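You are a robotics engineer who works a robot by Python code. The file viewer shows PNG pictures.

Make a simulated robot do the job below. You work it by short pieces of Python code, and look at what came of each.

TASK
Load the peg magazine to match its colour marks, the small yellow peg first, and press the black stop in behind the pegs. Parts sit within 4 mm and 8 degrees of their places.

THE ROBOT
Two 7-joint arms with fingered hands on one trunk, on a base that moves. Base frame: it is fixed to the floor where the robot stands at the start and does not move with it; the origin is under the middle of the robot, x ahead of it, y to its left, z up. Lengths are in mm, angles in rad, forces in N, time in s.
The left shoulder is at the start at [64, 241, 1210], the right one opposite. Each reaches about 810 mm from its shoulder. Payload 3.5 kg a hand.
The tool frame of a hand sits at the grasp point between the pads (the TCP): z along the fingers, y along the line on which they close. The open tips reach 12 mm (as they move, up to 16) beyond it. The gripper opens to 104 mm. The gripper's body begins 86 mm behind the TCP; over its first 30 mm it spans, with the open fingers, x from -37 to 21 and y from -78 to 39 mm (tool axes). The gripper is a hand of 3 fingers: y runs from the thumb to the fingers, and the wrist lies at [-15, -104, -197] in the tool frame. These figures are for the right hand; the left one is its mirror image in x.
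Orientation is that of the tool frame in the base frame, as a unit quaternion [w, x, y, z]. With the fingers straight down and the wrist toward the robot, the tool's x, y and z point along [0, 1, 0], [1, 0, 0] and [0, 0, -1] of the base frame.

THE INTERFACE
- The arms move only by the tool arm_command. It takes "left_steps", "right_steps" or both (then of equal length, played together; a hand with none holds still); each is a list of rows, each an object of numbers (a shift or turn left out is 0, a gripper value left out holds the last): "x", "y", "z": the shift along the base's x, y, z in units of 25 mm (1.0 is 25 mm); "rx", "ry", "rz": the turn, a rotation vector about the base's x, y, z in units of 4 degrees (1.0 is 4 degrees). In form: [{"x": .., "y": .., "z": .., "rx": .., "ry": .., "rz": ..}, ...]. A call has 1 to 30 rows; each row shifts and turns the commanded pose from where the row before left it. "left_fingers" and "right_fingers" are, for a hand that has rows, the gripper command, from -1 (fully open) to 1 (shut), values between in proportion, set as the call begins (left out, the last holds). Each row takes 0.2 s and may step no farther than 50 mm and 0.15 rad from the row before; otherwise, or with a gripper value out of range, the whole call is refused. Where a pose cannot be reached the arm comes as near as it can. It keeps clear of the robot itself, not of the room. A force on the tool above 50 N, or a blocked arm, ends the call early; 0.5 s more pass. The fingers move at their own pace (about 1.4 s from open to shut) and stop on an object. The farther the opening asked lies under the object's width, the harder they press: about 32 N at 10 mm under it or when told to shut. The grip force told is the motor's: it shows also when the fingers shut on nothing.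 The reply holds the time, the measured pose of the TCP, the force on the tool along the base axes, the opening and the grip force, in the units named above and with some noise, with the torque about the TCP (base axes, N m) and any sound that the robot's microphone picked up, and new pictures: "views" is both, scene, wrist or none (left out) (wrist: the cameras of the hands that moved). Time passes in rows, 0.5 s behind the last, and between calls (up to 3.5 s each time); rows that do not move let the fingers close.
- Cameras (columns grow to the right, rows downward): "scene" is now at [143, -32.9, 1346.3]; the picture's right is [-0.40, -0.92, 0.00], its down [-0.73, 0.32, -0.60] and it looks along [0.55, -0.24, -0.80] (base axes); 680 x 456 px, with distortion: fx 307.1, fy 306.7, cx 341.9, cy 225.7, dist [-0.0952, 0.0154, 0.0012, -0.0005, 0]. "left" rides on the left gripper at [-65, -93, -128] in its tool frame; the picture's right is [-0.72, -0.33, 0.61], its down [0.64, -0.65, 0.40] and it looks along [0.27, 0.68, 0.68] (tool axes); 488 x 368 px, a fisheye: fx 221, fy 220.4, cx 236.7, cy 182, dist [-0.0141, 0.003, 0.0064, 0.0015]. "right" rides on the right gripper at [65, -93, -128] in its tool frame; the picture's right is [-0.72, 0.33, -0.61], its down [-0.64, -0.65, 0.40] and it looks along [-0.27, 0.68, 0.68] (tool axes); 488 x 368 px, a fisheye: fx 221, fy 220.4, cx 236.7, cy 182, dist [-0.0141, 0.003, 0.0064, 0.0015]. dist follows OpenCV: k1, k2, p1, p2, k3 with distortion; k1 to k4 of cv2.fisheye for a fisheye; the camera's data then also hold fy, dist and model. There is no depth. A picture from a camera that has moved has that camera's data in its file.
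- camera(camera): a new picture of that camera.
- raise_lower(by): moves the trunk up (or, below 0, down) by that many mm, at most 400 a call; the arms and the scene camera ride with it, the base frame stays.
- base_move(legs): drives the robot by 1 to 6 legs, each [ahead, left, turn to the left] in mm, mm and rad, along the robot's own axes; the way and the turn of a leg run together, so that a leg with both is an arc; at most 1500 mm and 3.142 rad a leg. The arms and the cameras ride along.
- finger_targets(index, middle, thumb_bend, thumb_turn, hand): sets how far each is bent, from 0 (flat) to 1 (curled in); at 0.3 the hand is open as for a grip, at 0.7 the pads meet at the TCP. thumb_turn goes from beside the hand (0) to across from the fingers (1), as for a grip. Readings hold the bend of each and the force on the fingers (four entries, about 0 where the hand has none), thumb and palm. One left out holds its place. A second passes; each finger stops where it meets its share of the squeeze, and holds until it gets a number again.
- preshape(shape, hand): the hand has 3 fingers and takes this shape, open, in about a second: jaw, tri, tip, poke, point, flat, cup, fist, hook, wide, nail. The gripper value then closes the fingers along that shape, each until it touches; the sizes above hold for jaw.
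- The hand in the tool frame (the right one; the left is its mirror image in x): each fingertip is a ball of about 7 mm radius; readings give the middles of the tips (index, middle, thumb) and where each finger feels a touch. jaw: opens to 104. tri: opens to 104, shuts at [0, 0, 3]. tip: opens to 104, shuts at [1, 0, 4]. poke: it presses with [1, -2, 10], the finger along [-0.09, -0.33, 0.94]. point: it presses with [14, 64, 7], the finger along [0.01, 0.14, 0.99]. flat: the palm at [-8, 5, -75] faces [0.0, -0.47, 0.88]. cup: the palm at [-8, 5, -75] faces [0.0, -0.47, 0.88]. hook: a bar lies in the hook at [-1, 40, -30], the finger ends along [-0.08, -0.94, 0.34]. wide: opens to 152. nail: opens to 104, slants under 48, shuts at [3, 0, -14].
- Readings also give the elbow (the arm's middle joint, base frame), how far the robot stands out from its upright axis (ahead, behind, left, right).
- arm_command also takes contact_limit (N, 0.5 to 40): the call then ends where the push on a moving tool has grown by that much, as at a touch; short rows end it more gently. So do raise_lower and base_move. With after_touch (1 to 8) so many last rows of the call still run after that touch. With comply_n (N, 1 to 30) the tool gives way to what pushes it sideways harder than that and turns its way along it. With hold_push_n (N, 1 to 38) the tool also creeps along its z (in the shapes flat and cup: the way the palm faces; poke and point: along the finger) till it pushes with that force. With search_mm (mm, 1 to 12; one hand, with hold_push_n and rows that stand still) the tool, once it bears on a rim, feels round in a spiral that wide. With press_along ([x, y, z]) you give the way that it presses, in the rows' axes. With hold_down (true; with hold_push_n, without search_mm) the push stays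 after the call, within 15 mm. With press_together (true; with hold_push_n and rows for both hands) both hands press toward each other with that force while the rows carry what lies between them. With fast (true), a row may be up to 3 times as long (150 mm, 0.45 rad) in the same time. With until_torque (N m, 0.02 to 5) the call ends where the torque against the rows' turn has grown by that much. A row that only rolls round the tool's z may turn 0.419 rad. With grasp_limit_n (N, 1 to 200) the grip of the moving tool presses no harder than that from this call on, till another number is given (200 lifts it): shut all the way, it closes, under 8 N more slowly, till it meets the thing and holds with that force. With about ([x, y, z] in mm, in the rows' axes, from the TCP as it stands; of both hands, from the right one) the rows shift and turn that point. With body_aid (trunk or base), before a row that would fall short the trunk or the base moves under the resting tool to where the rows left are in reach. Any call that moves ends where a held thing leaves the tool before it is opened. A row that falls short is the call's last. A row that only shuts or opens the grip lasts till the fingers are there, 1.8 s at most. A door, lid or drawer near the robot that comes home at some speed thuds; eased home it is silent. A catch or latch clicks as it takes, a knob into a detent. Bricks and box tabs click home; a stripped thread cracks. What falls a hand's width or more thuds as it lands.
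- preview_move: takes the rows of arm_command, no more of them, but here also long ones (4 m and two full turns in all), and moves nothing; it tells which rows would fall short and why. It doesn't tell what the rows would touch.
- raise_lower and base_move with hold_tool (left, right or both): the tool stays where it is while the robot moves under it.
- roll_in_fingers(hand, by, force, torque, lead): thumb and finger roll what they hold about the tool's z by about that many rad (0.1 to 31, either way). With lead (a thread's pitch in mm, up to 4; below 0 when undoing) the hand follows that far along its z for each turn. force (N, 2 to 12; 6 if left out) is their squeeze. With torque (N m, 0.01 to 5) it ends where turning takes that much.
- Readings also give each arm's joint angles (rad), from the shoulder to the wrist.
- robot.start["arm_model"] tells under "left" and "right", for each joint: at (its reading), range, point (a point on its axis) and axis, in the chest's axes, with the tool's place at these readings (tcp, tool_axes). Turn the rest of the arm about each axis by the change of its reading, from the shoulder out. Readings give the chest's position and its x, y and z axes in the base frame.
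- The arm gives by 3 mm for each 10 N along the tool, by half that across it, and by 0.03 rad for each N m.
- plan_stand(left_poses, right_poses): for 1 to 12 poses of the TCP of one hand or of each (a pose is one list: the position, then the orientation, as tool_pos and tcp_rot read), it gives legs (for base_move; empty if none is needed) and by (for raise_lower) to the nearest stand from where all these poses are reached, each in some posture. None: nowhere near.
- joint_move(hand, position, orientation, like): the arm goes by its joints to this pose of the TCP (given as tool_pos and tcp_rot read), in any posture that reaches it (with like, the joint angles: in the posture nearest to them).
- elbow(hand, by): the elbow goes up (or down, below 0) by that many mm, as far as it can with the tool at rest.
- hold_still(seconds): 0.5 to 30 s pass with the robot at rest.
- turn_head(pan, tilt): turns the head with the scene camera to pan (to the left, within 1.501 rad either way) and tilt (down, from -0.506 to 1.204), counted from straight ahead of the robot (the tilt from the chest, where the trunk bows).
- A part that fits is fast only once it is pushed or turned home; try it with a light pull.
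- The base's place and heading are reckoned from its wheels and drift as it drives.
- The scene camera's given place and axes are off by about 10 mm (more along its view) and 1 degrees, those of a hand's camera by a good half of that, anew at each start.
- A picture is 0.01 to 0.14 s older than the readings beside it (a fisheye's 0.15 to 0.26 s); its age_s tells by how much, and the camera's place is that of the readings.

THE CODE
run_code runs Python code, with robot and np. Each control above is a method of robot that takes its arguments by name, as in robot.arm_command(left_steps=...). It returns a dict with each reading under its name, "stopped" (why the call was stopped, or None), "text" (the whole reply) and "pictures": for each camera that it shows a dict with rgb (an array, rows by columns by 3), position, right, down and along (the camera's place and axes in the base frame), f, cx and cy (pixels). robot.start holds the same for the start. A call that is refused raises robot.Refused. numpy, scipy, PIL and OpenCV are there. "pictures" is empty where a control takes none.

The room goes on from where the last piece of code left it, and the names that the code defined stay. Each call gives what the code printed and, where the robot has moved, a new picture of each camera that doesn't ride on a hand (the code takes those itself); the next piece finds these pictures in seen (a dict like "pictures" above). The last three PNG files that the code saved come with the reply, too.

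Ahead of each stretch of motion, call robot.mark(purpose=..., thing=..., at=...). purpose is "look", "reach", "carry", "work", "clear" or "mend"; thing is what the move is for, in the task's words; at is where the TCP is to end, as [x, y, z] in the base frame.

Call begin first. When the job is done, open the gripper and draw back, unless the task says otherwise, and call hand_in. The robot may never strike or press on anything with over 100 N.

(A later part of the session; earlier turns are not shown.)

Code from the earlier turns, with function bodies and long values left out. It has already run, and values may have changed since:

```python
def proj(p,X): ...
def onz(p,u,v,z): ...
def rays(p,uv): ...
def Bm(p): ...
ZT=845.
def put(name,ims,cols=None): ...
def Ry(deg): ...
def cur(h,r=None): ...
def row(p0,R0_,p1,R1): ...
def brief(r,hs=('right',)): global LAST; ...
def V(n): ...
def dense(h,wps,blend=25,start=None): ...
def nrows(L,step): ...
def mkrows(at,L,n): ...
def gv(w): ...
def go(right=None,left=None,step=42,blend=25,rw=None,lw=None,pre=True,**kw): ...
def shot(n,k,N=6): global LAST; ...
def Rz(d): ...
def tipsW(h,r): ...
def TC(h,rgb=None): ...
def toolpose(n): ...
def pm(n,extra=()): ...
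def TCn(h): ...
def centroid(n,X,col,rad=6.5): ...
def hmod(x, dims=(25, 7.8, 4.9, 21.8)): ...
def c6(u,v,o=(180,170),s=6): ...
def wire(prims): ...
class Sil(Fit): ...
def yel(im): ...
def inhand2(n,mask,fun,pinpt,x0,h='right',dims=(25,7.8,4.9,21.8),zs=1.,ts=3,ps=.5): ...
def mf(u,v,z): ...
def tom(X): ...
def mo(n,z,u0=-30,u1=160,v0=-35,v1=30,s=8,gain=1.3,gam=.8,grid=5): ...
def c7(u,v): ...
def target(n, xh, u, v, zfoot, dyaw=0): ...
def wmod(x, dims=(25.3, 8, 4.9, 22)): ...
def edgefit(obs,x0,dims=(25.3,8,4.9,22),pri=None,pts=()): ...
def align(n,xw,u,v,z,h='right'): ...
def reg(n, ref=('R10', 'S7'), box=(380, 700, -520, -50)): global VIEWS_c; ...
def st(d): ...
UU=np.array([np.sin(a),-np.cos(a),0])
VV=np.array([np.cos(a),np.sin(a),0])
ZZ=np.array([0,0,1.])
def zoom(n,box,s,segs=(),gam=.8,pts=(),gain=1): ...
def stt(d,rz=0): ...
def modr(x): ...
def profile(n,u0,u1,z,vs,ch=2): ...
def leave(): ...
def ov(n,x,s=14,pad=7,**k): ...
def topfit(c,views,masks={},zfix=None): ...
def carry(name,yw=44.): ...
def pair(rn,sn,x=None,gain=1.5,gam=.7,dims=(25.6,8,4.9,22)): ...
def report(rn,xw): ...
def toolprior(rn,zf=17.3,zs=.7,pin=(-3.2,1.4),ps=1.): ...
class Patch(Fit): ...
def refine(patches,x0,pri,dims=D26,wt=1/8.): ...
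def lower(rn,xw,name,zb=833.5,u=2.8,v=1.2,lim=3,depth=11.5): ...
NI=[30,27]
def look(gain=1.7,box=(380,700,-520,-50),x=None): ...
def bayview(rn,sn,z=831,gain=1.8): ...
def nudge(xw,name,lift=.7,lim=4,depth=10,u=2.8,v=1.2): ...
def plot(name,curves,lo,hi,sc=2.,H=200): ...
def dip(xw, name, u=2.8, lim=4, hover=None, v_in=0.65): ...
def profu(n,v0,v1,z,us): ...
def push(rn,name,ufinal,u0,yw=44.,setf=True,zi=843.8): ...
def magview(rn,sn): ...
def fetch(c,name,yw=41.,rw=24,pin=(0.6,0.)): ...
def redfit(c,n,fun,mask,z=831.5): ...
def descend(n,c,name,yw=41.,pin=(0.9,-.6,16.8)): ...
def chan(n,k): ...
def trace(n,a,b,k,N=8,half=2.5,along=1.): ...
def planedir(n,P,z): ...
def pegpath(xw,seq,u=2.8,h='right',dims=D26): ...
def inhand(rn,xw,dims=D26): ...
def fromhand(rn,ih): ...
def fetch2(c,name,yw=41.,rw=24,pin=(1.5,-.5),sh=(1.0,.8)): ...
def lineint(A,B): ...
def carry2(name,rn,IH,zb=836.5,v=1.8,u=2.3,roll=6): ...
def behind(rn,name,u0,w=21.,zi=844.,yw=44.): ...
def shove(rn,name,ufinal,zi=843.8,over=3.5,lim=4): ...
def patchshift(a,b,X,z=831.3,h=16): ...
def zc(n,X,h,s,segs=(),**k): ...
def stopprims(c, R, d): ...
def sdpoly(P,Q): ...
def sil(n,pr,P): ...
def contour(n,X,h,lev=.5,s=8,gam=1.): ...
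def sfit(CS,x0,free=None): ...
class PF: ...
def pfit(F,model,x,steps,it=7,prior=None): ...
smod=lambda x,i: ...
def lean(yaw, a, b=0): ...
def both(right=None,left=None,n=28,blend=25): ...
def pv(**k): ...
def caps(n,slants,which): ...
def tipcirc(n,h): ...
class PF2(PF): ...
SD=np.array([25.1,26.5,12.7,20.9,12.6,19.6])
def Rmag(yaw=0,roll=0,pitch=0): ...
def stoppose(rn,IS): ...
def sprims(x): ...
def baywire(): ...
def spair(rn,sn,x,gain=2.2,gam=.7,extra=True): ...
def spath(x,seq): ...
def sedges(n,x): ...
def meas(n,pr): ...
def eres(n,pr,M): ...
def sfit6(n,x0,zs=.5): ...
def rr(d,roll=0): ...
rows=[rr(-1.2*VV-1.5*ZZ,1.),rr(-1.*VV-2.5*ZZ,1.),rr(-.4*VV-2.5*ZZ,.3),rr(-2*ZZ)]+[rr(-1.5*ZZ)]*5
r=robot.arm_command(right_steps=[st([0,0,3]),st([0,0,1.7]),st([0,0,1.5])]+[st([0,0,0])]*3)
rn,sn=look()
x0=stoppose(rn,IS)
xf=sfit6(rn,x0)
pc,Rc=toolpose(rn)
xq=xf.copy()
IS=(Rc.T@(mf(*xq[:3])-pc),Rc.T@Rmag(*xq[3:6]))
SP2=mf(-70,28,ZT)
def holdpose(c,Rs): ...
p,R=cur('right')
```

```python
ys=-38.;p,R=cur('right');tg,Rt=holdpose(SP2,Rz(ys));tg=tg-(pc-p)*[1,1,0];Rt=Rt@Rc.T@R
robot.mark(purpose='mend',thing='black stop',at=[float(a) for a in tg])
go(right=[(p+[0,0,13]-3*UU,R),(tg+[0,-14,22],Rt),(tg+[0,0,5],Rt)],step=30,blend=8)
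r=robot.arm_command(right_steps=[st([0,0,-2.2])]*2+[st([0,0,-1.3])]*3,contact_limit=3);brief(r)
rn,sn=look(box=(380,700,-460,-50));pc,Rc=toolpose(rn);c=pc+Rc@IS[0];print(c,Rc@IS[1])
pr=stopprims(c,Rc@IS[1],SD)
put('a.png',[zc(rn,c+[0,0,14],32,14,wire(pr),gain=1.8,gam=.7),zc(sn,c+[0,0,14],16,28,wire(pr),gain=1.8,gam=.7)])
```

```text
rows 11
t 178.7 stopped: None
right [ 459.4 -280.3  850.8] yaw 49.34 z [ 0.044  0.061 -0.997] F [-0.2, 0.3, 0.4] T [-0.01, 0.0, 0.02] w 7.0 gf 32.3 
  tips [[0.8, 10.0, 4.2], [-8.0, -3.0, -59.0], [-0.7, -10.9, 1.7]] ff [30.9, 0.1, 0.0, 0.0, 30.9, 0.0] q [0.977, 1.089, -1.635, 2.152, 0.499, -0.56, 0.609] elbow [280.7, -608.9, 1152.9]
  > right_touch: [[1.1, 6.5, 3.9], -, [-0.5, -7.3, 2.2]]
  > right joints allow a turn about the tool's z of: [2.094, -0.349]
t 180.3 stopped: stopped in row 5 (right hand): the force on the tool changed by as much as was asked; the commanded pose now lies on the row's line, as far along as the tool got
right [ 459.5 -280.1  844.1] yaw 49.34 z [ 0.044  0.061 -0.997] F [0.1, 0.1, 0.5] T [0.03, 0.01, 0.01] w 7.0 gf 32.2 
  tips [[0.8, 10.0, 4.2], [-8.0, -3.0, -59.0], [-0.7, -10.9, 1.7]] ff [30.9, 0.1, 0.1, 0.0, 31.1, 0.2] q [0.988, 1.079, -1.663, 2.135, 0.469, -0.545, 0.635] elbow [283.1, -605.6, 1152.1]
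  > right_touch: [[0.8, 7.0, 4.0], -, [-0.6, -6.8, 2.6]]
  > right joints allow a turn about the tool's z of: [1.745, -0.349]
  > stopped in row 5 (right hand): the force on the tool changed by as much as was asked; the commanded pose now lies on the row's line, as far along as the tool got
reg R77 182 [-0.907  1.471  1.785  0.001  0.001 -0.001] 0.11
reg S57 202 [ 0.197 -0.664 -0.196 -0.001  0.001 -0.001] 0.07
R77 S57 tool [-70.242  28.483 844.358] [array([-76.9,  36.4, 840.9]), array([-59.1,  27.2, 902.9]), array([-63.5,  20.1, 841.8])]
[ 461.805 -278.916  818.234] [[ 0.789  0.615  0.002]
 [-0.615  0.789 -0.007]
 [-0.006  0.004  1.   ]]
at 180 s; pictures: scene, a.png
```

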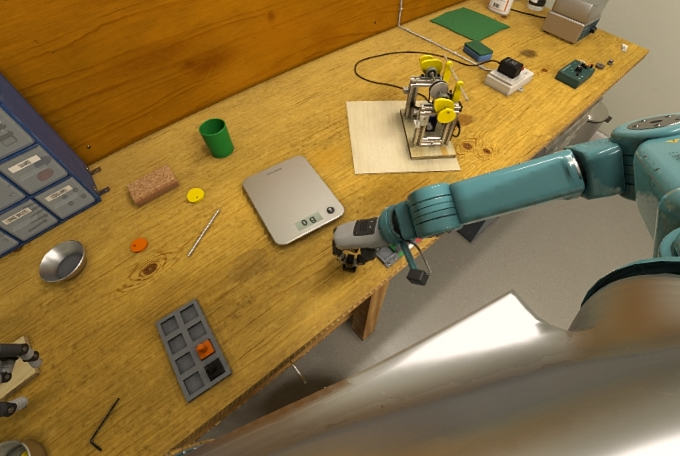

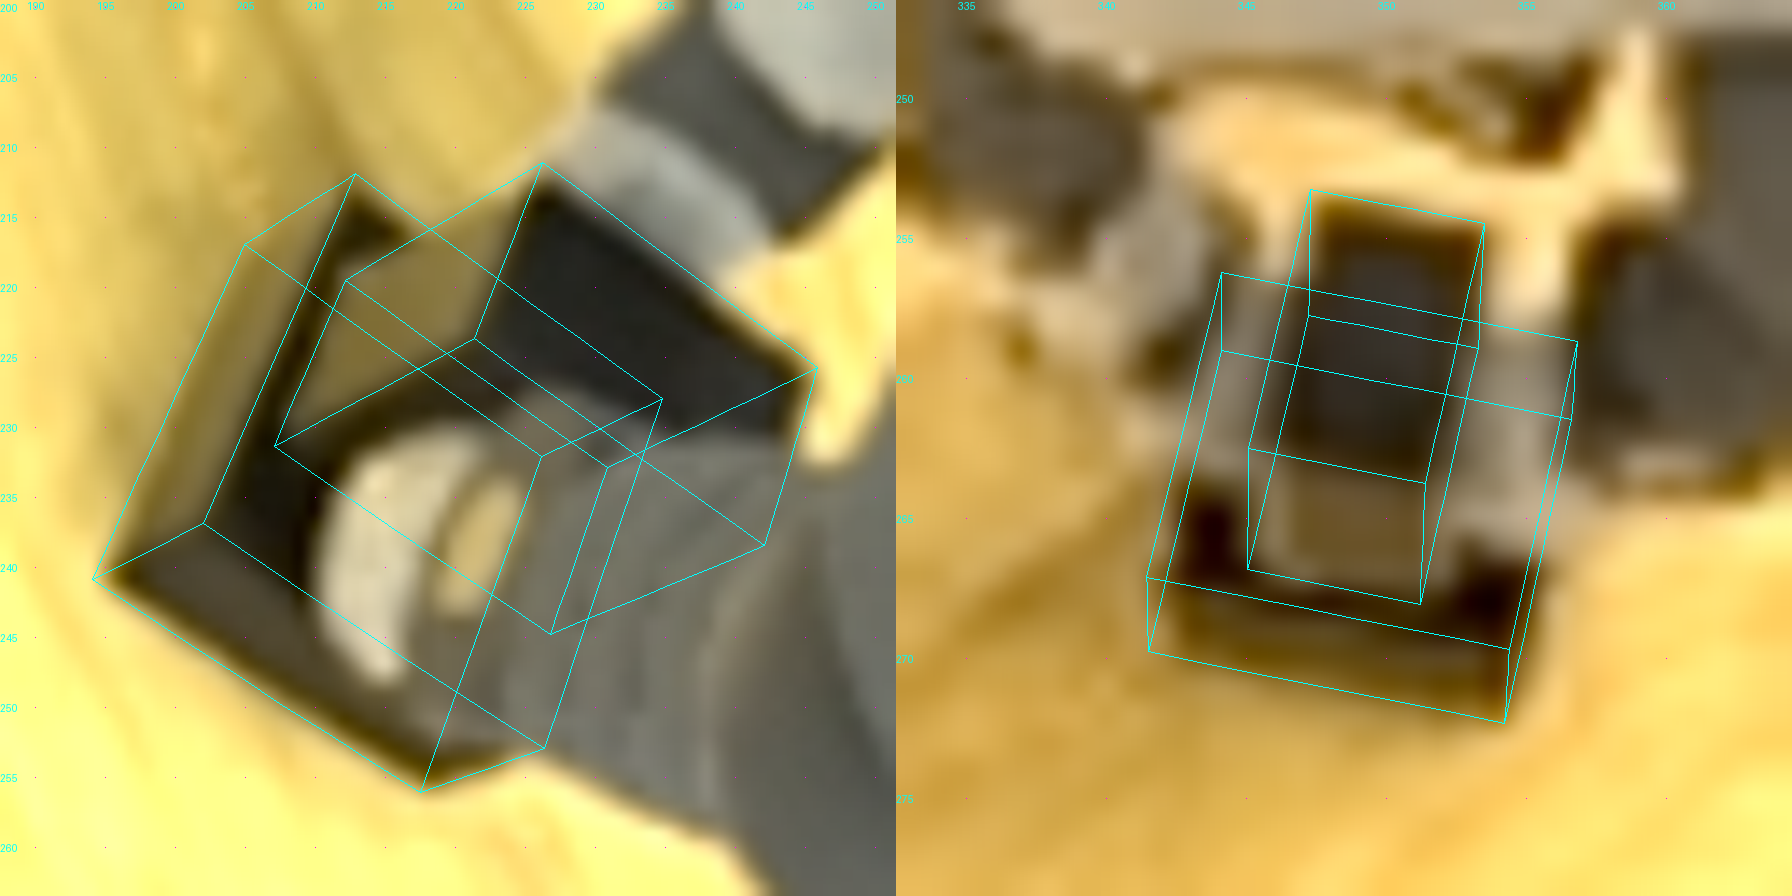

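```python
cam=V(rn)['position'];c2_=c+(cam-c)*(ZT-c[2])/(cam[2]-c[2]);print(c2_);XS3=c2_[:2];p,R=cur('right')
G2=np.r_[XS3,872.]-Ry(-38)@[1.4,-1,0]-(pc-p)*[1,1,0]
robot.mark(purpose='mend',thing='black stop',at=[float(a) for a in G2])
at,L=dense('right',[(p+[0,0,27],R),(G2+[0,0,4],5),(G2,-38)],8);rows=[st([0,0,0])]*2+mkrows(at,L,nrows(L,46))
t=robot.preview_move(right_steps=rows)['text'];assert 'fall short' not in t,t;print(len(rows))
r=robot.arm_command(right_steps=rows,right_fingers=gv(37));brief(r)
rn,sn=look(box=(380,700,-460,-50));pc,Rc=toolpose(rn);pr=stopprims(np.r_[XS3,ZT],Rz(-38),SD);print(Rc.T@(np.r_[XS3,ZT]-pc))
put('a.png',[zc(rn,[*XS3,835],32,14,wire(pr),gain=1.8,gam=.7),zc(sn,[*XS3,835],16,28,wire(pr),gain=1.8,gam=.7)])
```

```text
[ 460.594 -279.302  819.877]
16
t 185.0 stopped: None
right [ 457.6 -282.6  872.7] yaw -38.05 z [-0.    -0.004 -1.   ] F [-0.8, 0.2, -0.6] T [-0.04, 0.01, 0.01] w 37.3 gf 0.1 
  tips [[0.2, 26.4, 4.4], [-7.8, -3.7, -47.9], [-0.7, -26.0, 3.0]] ff [0.1, 0.0, 0.1, 0.0, 0.1, 0.0] q [0.787, 0.609, -1.414, 2.211, 0.201, -2.009, 1.995] elbow [326.2, -502.7, 1057.4]
  > right joints allow a turn about the tool's z of: [0.0, -1.92]
reg R78 136 [-0.567  1.012 -0.989 -0.002 -0.001 -0.007] 0.25
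reg S58 167 [ 0.061 -0.355 -0.073 -0.001  0.001 -0.   ] 0.07
R78 S58 tool [-69.816  25.003 873.2  ] [array([-49.2,  41.5, 868.8]), array([-68.1,  16.8, 921.1]), array([-89.8,   8.4, 870.2])]
[ 3.691  0.374 53.299]
at 185 s; pictures: scene, a.png
```

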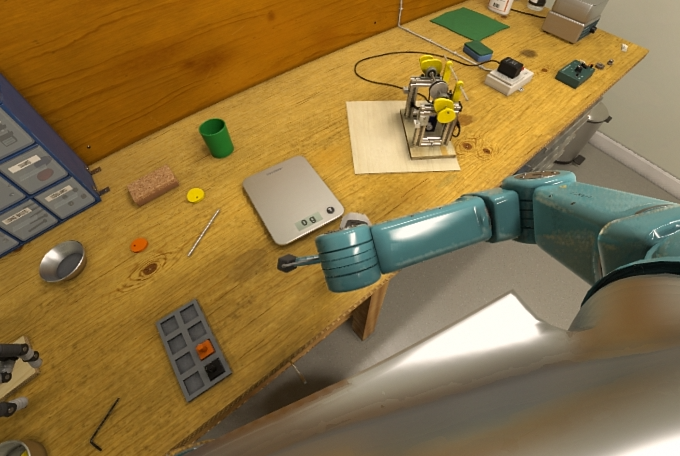

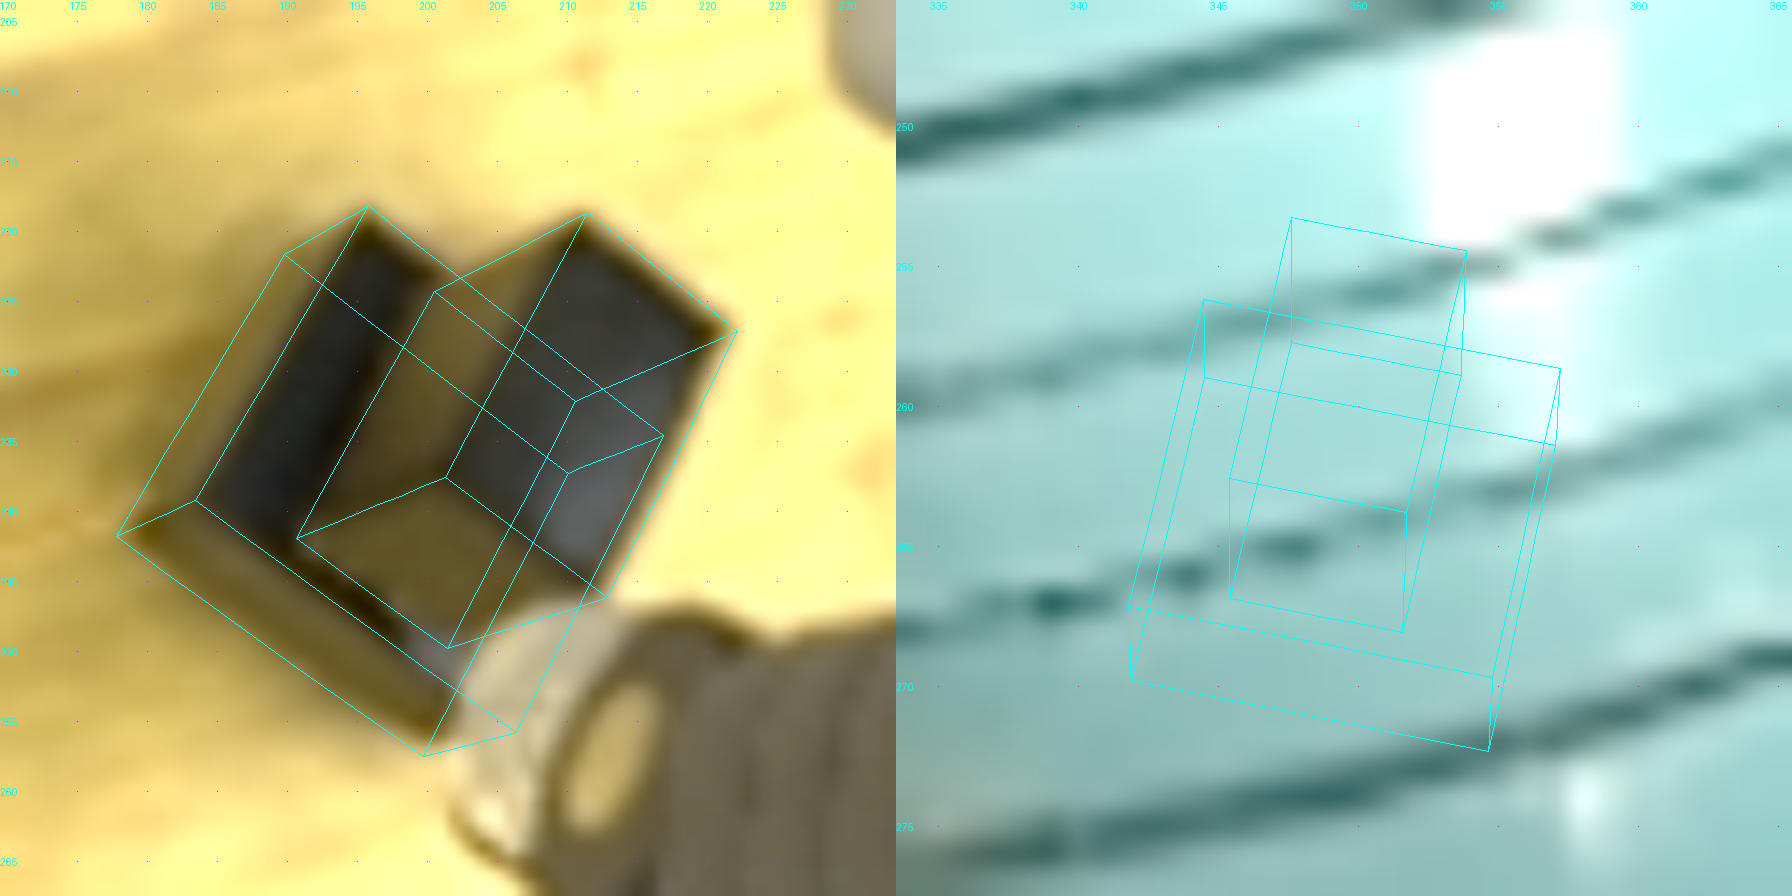

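```python
p,R=cur('right');tg=p+(np.r_[XS3,ZT]-Rc@np.array([1.4,-1.1,27.3])-pc)
robot.mark(purpose='mend',thing='black stop',at=[float(a) for a in tg])
go(right=[(tg,-38.)],step=10)
rp=rn;rn='R%d'%NI[0];NI[0]+=1;shot(rn,'right',N=10);reg(rn,ref=(rp,'S48'),box=(380,700,-460,-50));pc,Rc=toolpose(rn);print(rn,pc,Rc.T@(np.r_[XS3,ZT]-pc))
put('a.png',[zc(rn,[*XS3,835],32,14,wire(pr)+tipcirc(rn,'right'),gain=1.8,gam=.7),zc(rn,[*XS3,835],32,14,gain=1.8,gam=.7)])
```

```text
rows 5
t 186.3 stopped: None
right [ 461.5 -279.9  847.9] yaw -37.95 z [-0.    -0.004 -1.   ] F [0.4, 0.3, -0.3] T [-0.06, 0.03, -0.01] w 37.3 gf 0.1 
  tips [[0.2, 26.4, 4.4], [-7.8, -3.7, -47.9], [-0.7, -26.0, 3.0]] ff [0.1, 0.1, 0.0, 0.1, 0.1, 0.0] q [0.759, 0.597, -1.44, 2.133, 0.161, -1.934, 2.002] elbow [319.3, -501.4, 1054.0]
  > right joints allow a turn about the tool's z of: [0.698, -1.92]
reg R79 123 [ 0.603  0.991 -0.83  -0.001 -0.    -0.003] 0.16
R79 [ 461.589 -280.538  848.193] [ 0.514 -1.577 28.311]
at 186 s; pictures: scene, a.png
```

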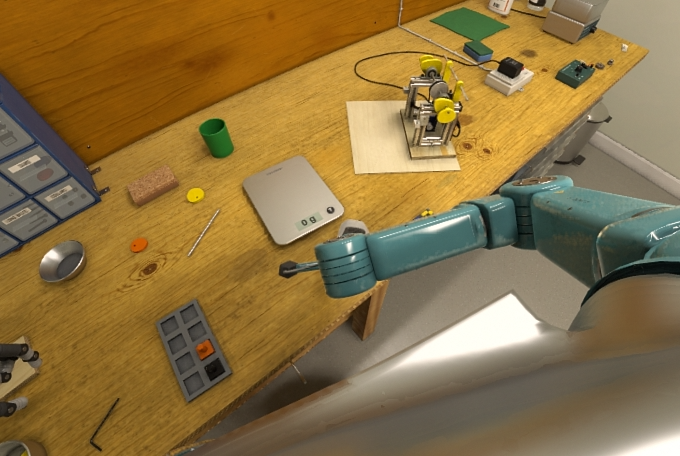

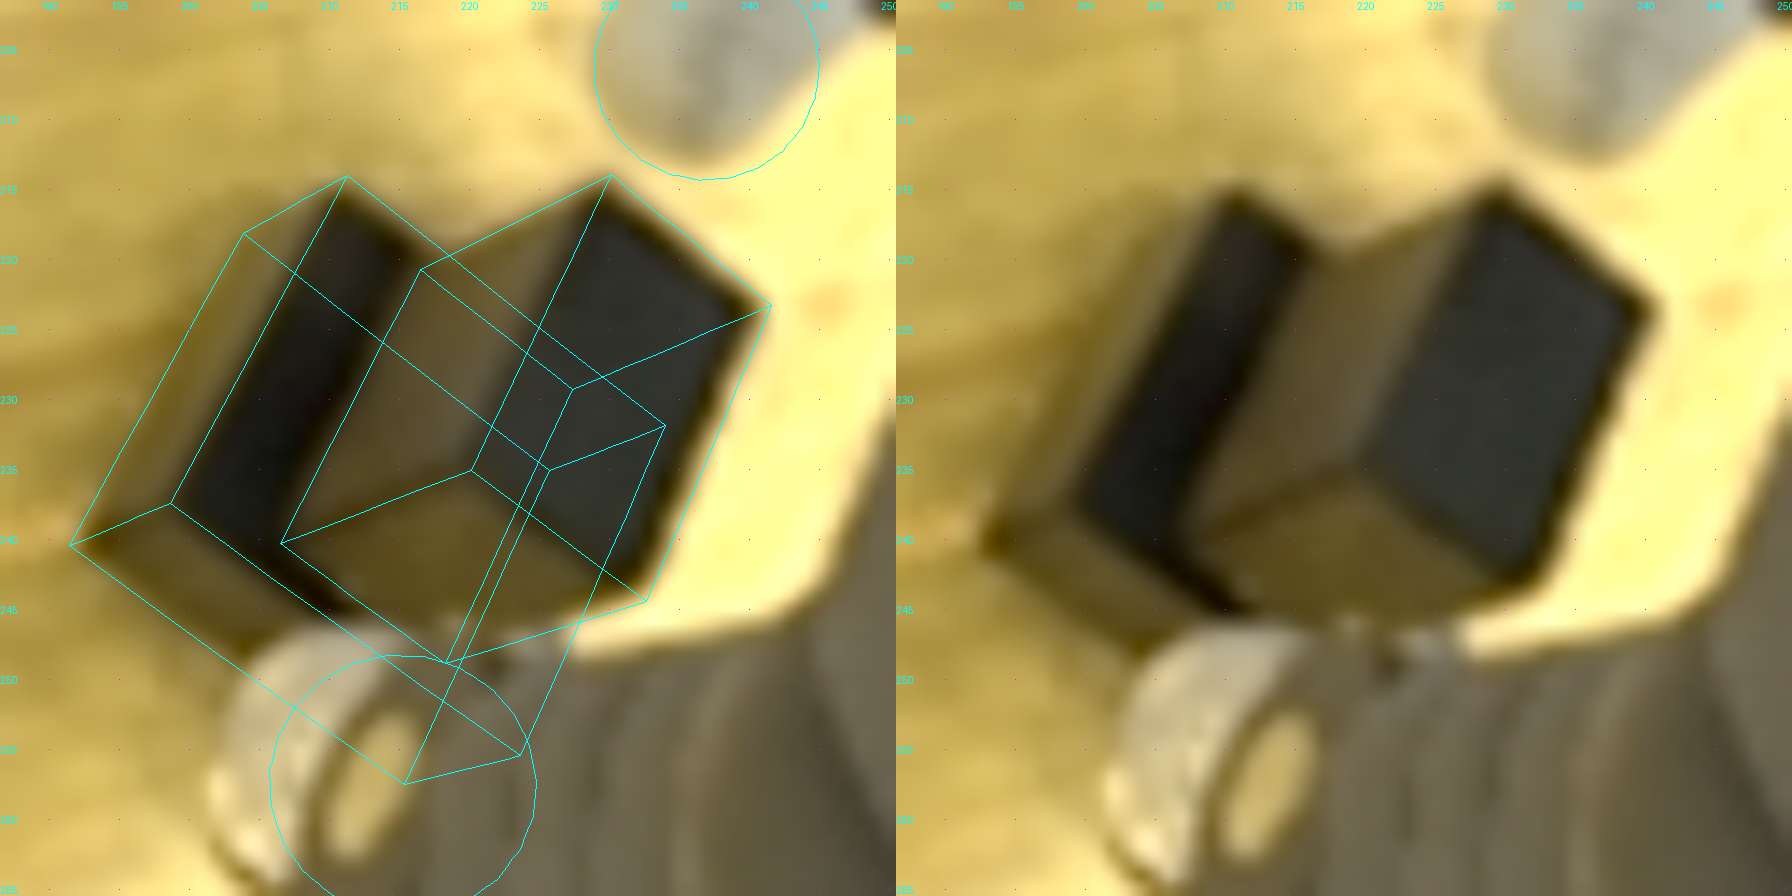

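```python
robot.mark(purpose='mend',thing='black stop',at=[float(a) for a in cur('right')[0]])
r=robot.arm_command(right_steps=[st([0,0,0])],right_fingers=1,grasp_limit_n=18);brief(r)
rq=rn;rn='R%d'%NI[0];NI[0]+=1;shot(rn,'right',N=10);reg(rn,ref=(rq,),box=(380,700,-460,-50));pc,Rc=toolpose(rn);print(rn,pc,Rc.T@(np.r_[XS3,ZT]-pc))
put('a.png',[zc(rn,[*XS3,835],32,14,wire(pr)+tipcirc(rn,'right'),gain=1.8,gam=.7),zc(rn,[*XS3,835],32,14,gain=1.8,gam=.7)])
```

```text
t 188.1 stopped: None
right [ 461.4 -279.9  848. ] yaw -37.95 z [-0.    -0.004 -1.   ] F [-0.3, 0.9, -0.4] T [0.0, -0.02, 0.01] w 19.0 gf 18.1 
  tips [[0.6, 16.8, 4.0], [-8.5, -3.0, -53.9], [0.1, -14.3, 3.4]] ff [15.8, 0.0, 0.0, 0.0, 15.8, 0.0] q [0.759, 0.599, -1.44, 2.133, 0.161, -1.934, 2.002] elbow [319.3, -501.4, 1054.0]
  > left_mean force: [-0.03, 0.01, -0.04]
  > right_mean force: [0.17, -0.04, 0.09]
  > right_touch: [[1.2, 13.0, 4.1], -, [-0.2, -8.8, 2.6]]
  > right joints allow a turn about the tool's z of: [0.698, -1.92]
reg R80 75 [-0.2    1.366 -0.564 -0.001 -0.001 -0.003] 0.06
R80 [ 461.427 -280.001  847.377] [ 0.172 -1.102 27.499]
at 188 s; pictures: scene, a.png
```

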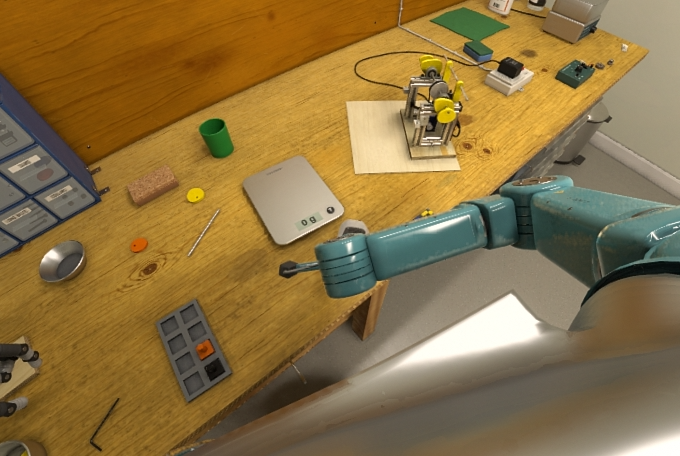

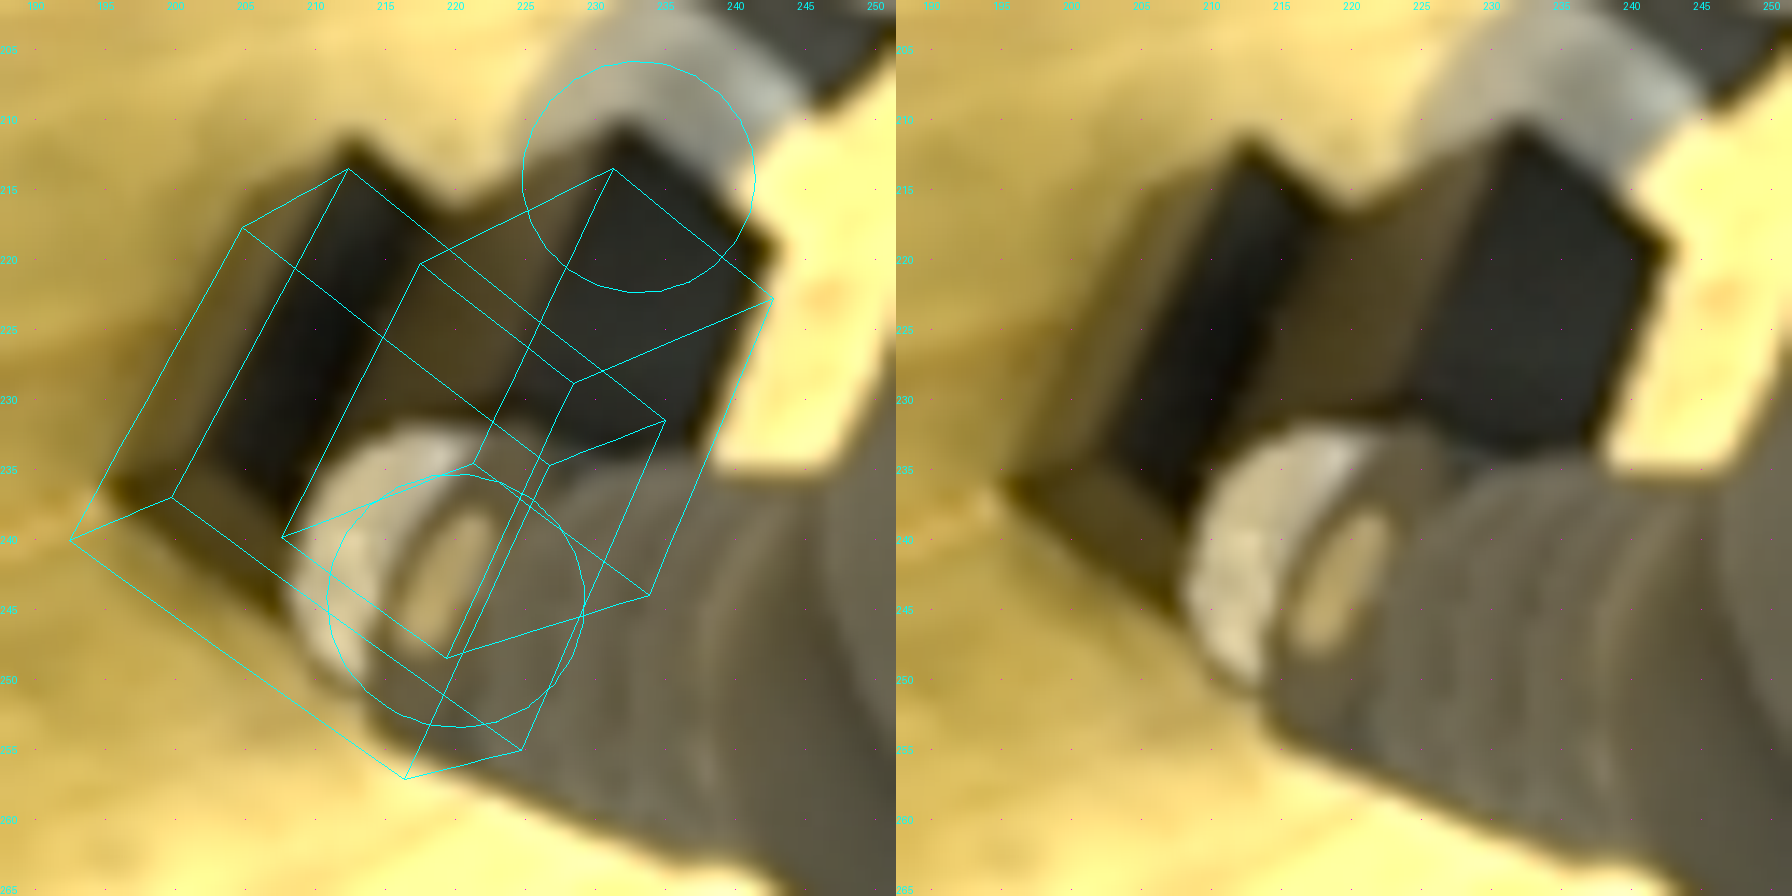

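```python
SD1=SD.copy();SD=np.array([26.5,25.1,12.7,12.6,20.9,19.6])
def sedges(n,x):
    pr=sprims(x) if len(x)==6 else x
    def E_(k,a,b): _,c,R,h=pr[k];return np.array([c+R@(h*a),c+R@(h*b)])
    return {'h_ft':E_(1,(-1,1,1),(1,1,1)),'h_lt':E_(1,(-1,-1,1),(-1,1,1)),'h_rt':E_(1,(1,-1,1),(1,1,1)),'h_lb':E_(1,(-1,-1,-1),(-1,1,-1)),'h_fv':E_(1,(-1,1,-1),(-1,1,1)),'f_lt':E_(0,(-1,-1,1),(-1,1,1)),'f_nt':E_(0,(-1,-1,1),(1,-1,1)),'f_ft':E_(0,(-1,1,1),(1,1,1)),'f_nb':E_(0,(-1,-1,-1),(1,-1,-1))}
RNG={'h_ft':[(.2,.6)],'h_lt':[(.2,.8)],'h_rt':[(.4,.85)],'h_lb':[(.35,.8)],'h_fv':[(.35,.55)],'f_lt':[(.15,.85)],'f_nt':[(.08,.16)],'f_ft':[(.08,.22)],'f_nb':[(.12,.42)]}
pr79=stopprims(np.r_[XS3,ZT],Rz(-128),SD);BIAS={k:v.mean() for k,v in eres('R79',pr79,meas('R79',pr79)).items()};print({k:round(v,2) for k,v in BIAS.items()})
pc,Rc=toolpose(rn);x0=np.array([*tom(pc+Rc@[.4,2.,27.8]),-128+75.9,0,0]);xb=sfit6(rn,x0,zs=.7)
IS=(Rc.T@(mf(*xb[:3])-pc),Rc.T@Rmag(*xb[3:6]));print(IS)
put('a.png',[zc(rn,[*XS3,835],32,14,wire(sprims(xb)),gain=1.8,gam=.7)])
```

```text
{'h_ft': np.float64(0.14), 'h_lt': np.float64(-1.21), 'h_rt': np.float64(-0.37), 'h_lb': np.float64(-0.31), 'h_fv': np.float64(-0.28), 'f_lt': np.float64(-0.48), 'f_nt': np.float64(0.67), 'f_ft': np.float64(0.32), 'f_nb': np.float64(-0.04)}
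R80 [-68.98  30.04 819.49 -50.42  -0.85   2.13] sd [0.43 0.25 0.51 0.8  0.65 0.72] {'h_ft': np.float64(0.11), 'h_lt': np.float64(-0.03), 'h_rt': np.float64(0.17), 'h_lb': np.float64(0.18), 'h_fv': np.float64(-0.18), 'f_lt': np.float64(-0.11), 'f_nt': np.float64(-0.01), 'f_ft': np.float64(0.13), 'f_nb': np.float64(-0.15)}
(array([ 0.293,  2.268, 27.884]), array([[-0.999,  0.029, -0.016],
       [ 0.028,  0.999,  0.039],
       [ 0.017,  0.038, -0.999]]))
at 188 s; pictures: a.png
```

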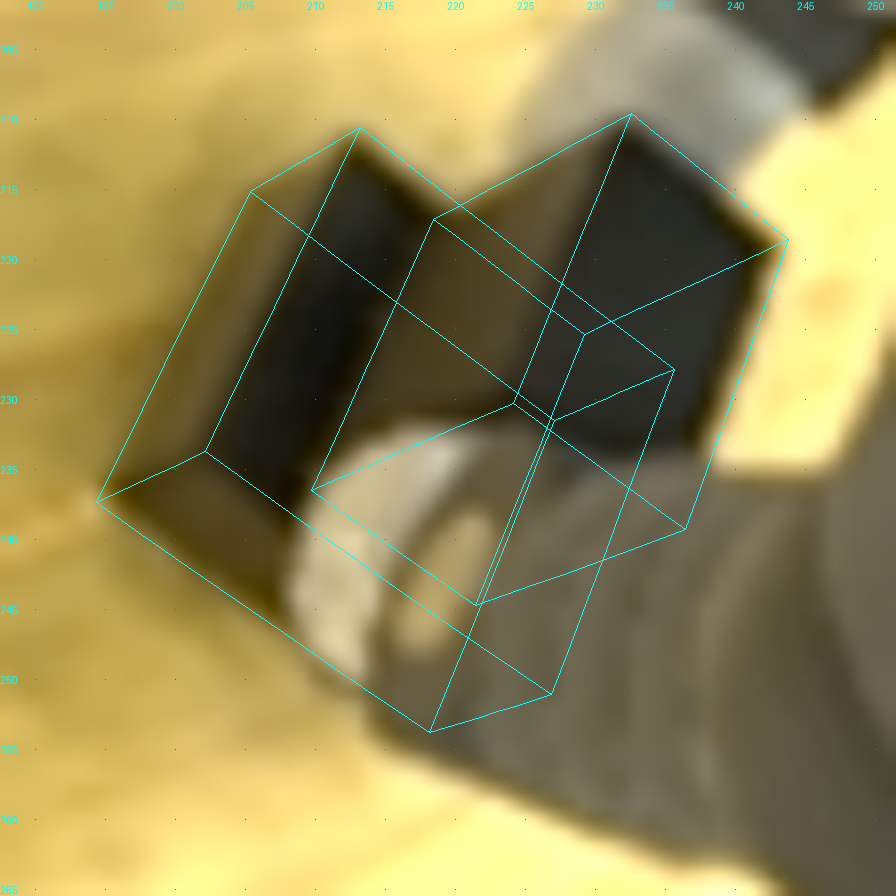

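```python
IS=(np.array([.5,2.,27.4]),IS[1]);p,R=cur('right');Rt=Rmag(0,5,2)@IS[1].T;tg=mf(1.3,2.3,837)-Rt@IS[0]-np.array([.3,0,.6]);Rt=Rt@Rc.T@R
robot.mark(purpose='carry',thing='black stop',at=[float(a) for a in tg])
go(right=[(p+[0,-2,26],R),(tg-20*UU+12*ZZ,Rt),(tg,Rt)],step=34,blend=12)
rn,sn=look();xs=stoppose(rn,IS);print(xs);xf=sfit6(rn,xs);spair(rn,sn,xf)
```

```text
rows 13
t 191.0 stopped: None
right [ 446.2 -357.7  861.7] yaw 12.34 z [ 0.112  0.056 -0.992] F [-0.7, -0.4, -0.2] T [0.01, -0.01, 0.03] w 20.0 gf 18.2 
  tips [[1.9, 16.5, 4.5], [-7.9, -2.6, -57.9], [0.8, -14.0, 2.9]] ff [17.1, 0.0, 0.0, 0.1, 17.0, 0.1] q [0.824, 1.276, -1.628, 2.34, -0.096, -0.892, 1.496] elbow [228.1, -634.4, 1170.4]
  > right_touch: [[2.0, 13.1, 3.2], -, [2.3, -9.2, 2.7]]
  > right joints allow a turn about the tool's z of: [1.745, -0.698]
reg R81 216 [-1.224 -1.767 -1.971  0.002 -0.003 -0.002] 0.08
reg S59 263 [ 0.23  -0.274 -0.173 -0.001  0.001 -0.   ] 0.06
R81 S59 tool [ -0.438  -4.04  864.221] [array([ -2. ,  12.9, 861.8]), array([  9.1, -13.9, 921.1]), array([ -1.7, -17.6, 859.7])]
[ -1.678   1.322 837.3     0.297   4.846   2.636]
R81 [ -3.03   1.6  837.1    0.77   5.81   4.01] sd [0.28 0.41 0.44 0.77 0.76 0.61] {'h_ft': np.float64(0.11), 'h_lt': np.float64(-0.04), 'h_rt': np.float64(0.19), 'h_lb': np.float64(-0.07), 'h_fv': np.float64(-0.27), 'f_lt': np.float64(0.04), 'f_nt': np.float64(-0.02), 'f_ft': np.float64(0.23), 'f_nb': np.float64(-0.15)}
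at 191 s; pictures: scene, a.png, b.png
```

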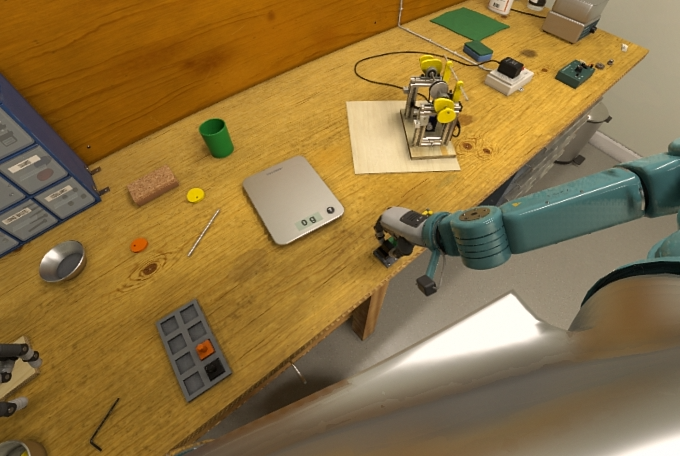

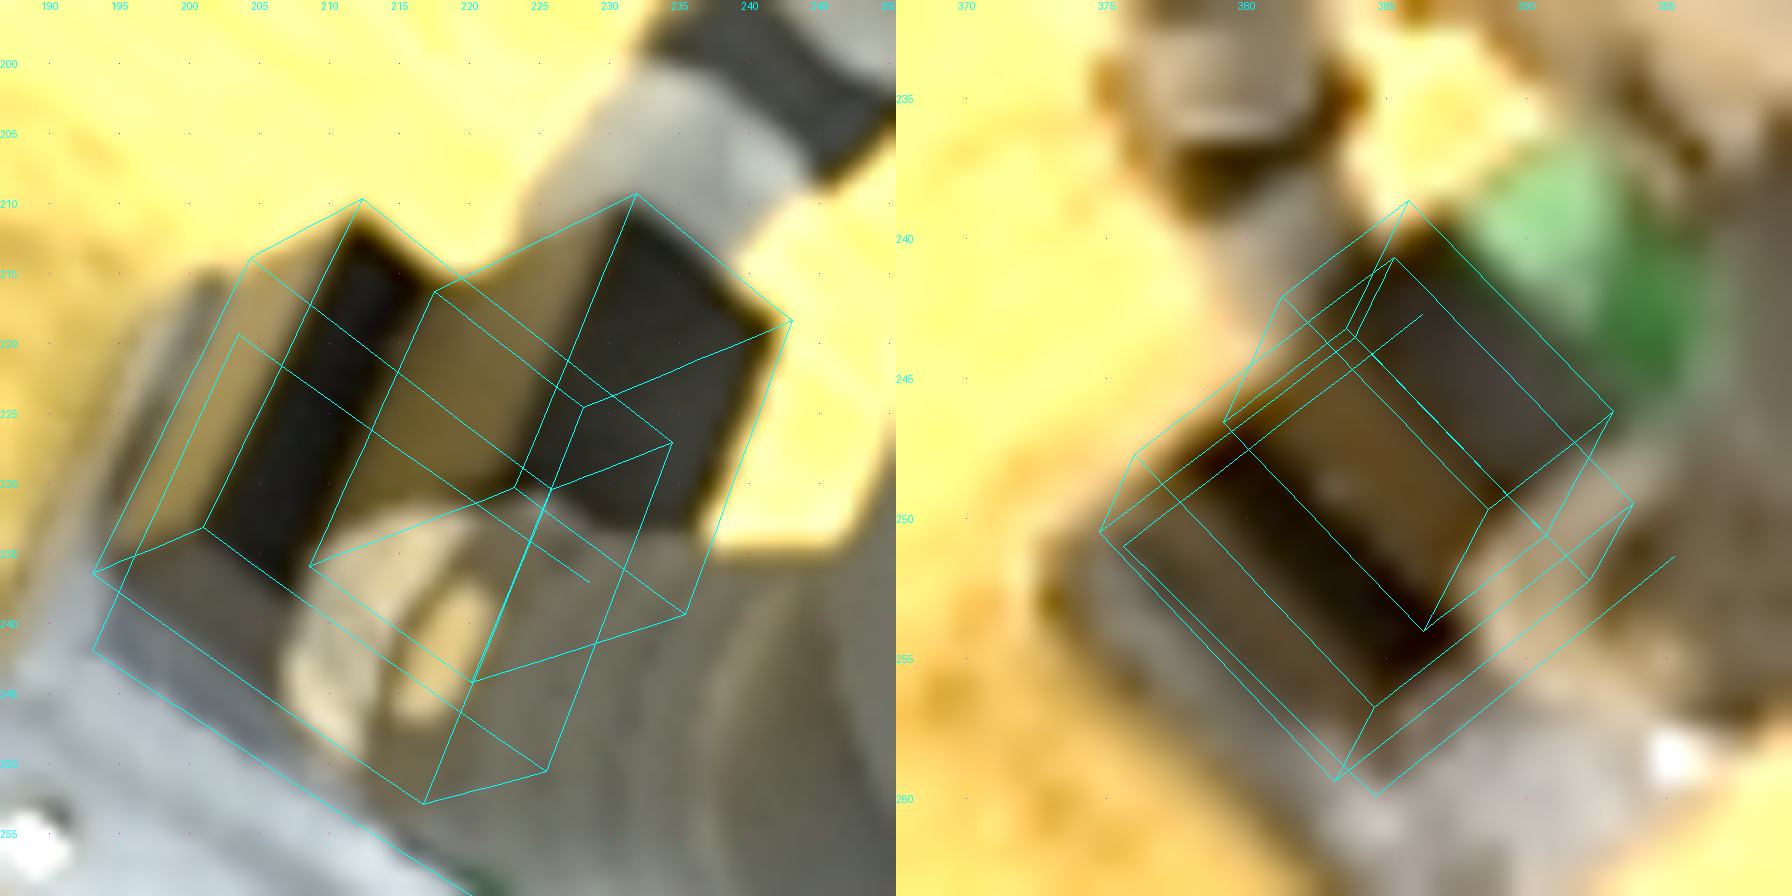

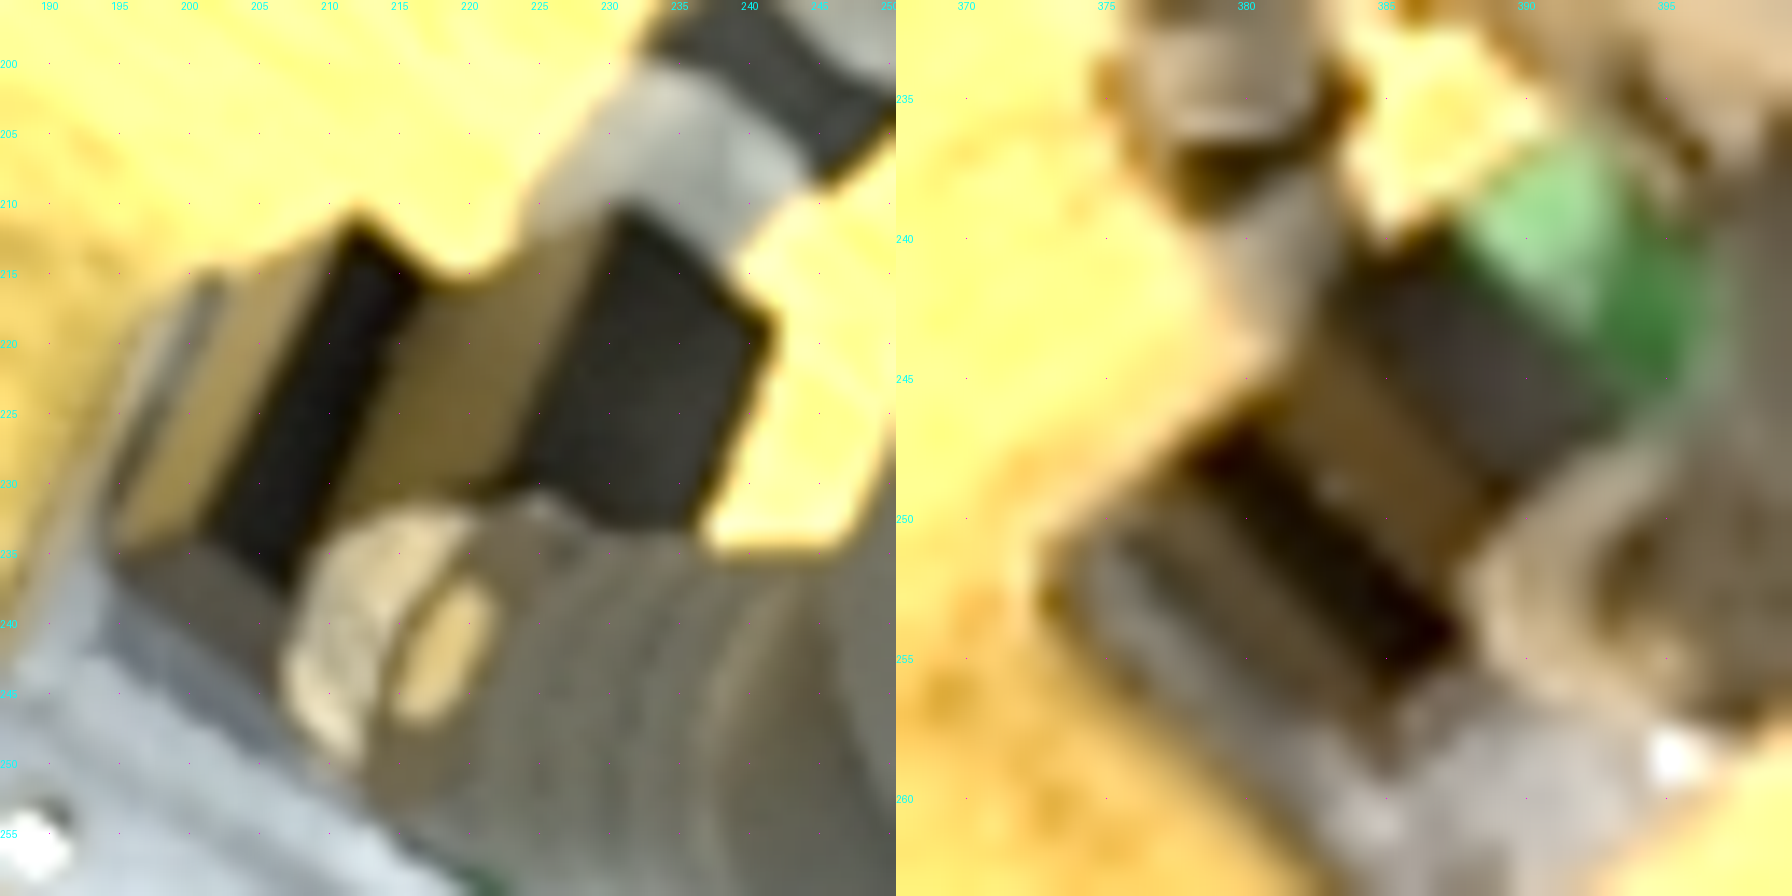

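```python
def along(n,x,dz):
    x=np.array(x,float);cam=tom(V(n)['position']);x[:3]+=(cam-x[:3])*dz/(cam[2]-x[2]);return x
def faroff(sn,x,dims,rng=(.08,.3)):
    _,c,R,h=stopprims(mf(*x[:3]),Rmag(*x[3:6]),dims)[0];e=np.array([c+R@(h*[-1,1,1]),c+R@(h*[1,1,1])]);A,B=proj(V(sn),np.array([e[0]+(e[1]-e[0])*a for a in rng]))
    P=trace(sn,A+[.4,.5],B+[.4,.5],'Y',3,half=2.2,along=.4);p=V(sn);nn=np.cross(e[0]-p['position'],e[1]-p['position']);nn/=np.linalg.norm(nn);return ((rays(p,P)@Bm(p).T)@nn*p['f']).round(2)
old={('R64','S47'):[1.41,.18,838.66,.35,3.78,.71],('R70','S50'):[2.16,3.33,830.12,.42,5.02,.42],('R72','S52'):[2.34,2.14,827.89,.37,.66,.26],('R76','S56'):[3.34,3.38,832.1,.79,-3.57,.07]}
for (a,b),x in old.items(): print(a,faroff(b,along(a,x,1.8),SD1,(.1,.22)),faroff(b,along(a,x,0),SD1,(.1,.22)))
for dz in (0,1,2,3): print(dz,along(rn,xf,dz).round(1),faroff(sn,along(rn,xf,dz),SD))
# the bay's walls in this very picture
def wall(n,u0,v0,u1,v1,z,k='Y',half=2):
    A,B=proj(V(n),np.array([mf(u0,v0,z),mf(u1,v1,z)]));return np.array([tom(onz(V(n),*q,z))[:2] for q in trace(n,A,B,k,5,half=half)]).mean(0).round(2)
for n in ('R64','R70',rn): print(n,'near',wall(n,-8,-11.6,4,-11.6,830.2))
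print('green rear',wall('R63',16.8,-10,16.8,-2,832.6,'G'),'end',wall('R63',-12.4,-8,-12.4,8,830.2),wall('R70',-12.4,-8,-12.4,8,830.2),'far',wall('R56',-8,15,10,15,830.2),'near',wall('R56',-8,-11.6,10,-11.6,830.2))
```

```text
R64 [-0.15 -0.11 -0.05] [0.11 0.14 0.2 ]
R70 [0.06 0.05 0.02] [0.34 0.33 0.3 ]
R72 [ 0.   -0.04 -0.16] [ 0.15  0.11 -0.01]
R76 [0.09 0.07 0.05] [0.27 0.25 0.23]
0 [ -3.    1.6 837.1   0.8   5.8   4. ] [0.5  0.45 0.53]
1 [ -3.4   0.9 838.1   0.8   5.8   4. ] [0.32 0.28 0.36]
2 [ -3.8   0.2 839.1   0.8   5.8   4. ] [0.14 0.11 0.18]
3 [ -4.2  -0.6 840.1   0.8   5.8   4. ] [-0.03 -0.07 -0.  ]
R64 near [ -2.07 -11.82]
R70 near [ -2.03 -11.59]
R81 near [ -2.08 -11.9 ]
green rear [16.31 -6.02] end [-12.93  -0.01] [-12.6   -0.13] far [ 1.02 15.16] near [  1.03 -11.46]
at 191 s; pictures: none, as the robot has not moved
```

```python
xs=along(rn,xf,2.);pc,Rc=toolpose(rn);IS=(Rc.T@(mf(*xs[:3])-pc),Rc.T@Rmag(*xs[3:6]));print(IS[0])
def spath(x,seq):
    p,R=cur('right');Rp=Rmag(*x[3:6]);c=mf(*x[:3]);ps=[(p,R)]
    for u,v,z,roll,pitch in seq:
        D=Rmag(0,roll,pitch)@Rp.T;ps.append((mf(u,v,z)+D@(p-c),D@R))
    return [row(*ps[i],*ps[i+1]) for i in range(len(seq))],ps
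rows,ps=spath(xs,[(-1.,2.,837.3,5.5,3.2),(.6,2.9,835.3,5.2,2.5),(.7,3.,833.6,5.2,2.5),(.7,3.,832.4,5.2,2.5)])
t=robot.preview_move(right_steps=rows)['text'];assert 'fall short' not in t,t
robot.mark(purpose='carry',thing='black stop',at=[float(a) for a in ps[-1][0]-[0,0,7.5]])
r=robot.arm_command(right_steps=rows,contact_limit=3);brief(r)
rn,sn=look();xs=stoppose(rn,IS);print(xs.round(2));xf=sfit6(rn,xs);print(faroff(sn,xf,SD));spair(rn,sn,xf)
```

```text
[ 2.674  1.003 25.537]
t 192.4 stopped: stopped in row 4 (right hand): the force on the tool changed by as much as was asked; the commanded pose now lies on the row's line, as far along as the tool got
right [ 451.2 -361.1  858.3] yaw 11.60 z [ 0.11   0.031 -0.993] F [-0.8, 1.1, 0.6] T [0.01, -0.01, -0.01] w 20.3 gf 18.1 
  tips [[1.9, 16.5, 4.5], [-7.9, -2.6, -57.9], [2.2, -13.5, 2.9]] ff [17.2, 0.0, 0.0, 0.0, 17.3, 0.1] q [0.857, 1.25, -1.662, 2.32, -0.084, -0.927, 1.496] elbow [236.7, -632.8, 1171.3]
  > right_touch: [[2.5, 13.3, 3.3], -, [1.8, -8.9, 2.4]]
  > right joints allow a turn about the tool's z of: [1.745, -0.698]
  > stopped in row 4 (right hand): the force on the tool changed by as much as was asked; the commanded pose now lies on the row's line, as far along as the tool got
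reg R82 213 [ 0.435  0.288 -0.386 -0.002 -0.003 -0.002] 0.09
reg S60 262 [ 0.273 -0.359 -0.134 -0.001  0.001 -0.   ] 0.05
R82 S60 tool [  6.812  -0.619 859.348] [array([  5.6,  16.3, 856.7]), array([ 14.7, -10. , 916.5]), array([  4. , -13.6, 855. ])]
[  4.14   3.34 834.1   -0.27   5.21   2.46]
R82 [  3.26   4.57 832.67  -2.71   5.85   4.58] sd [0.33 0.53 0.66 0.81 0.82 0.63] {'h_ft': np.float64(0.15), 'h_lt': np.float64(0.01), 'h_rt': np.float64(0.04), 'h_lb': np.float64(-0.01), 'h_fv': np.float64(-0.13), 'f_lt': np.float64(-0.0), 'f_nt': np.float64(-0.08), 'f_ft': np.float64(0.3), 'f_nb': np.float64(-0.17)}
[0.24 0.13 0.16]
at 192 s; pictures: scene, a.png, b.png
```

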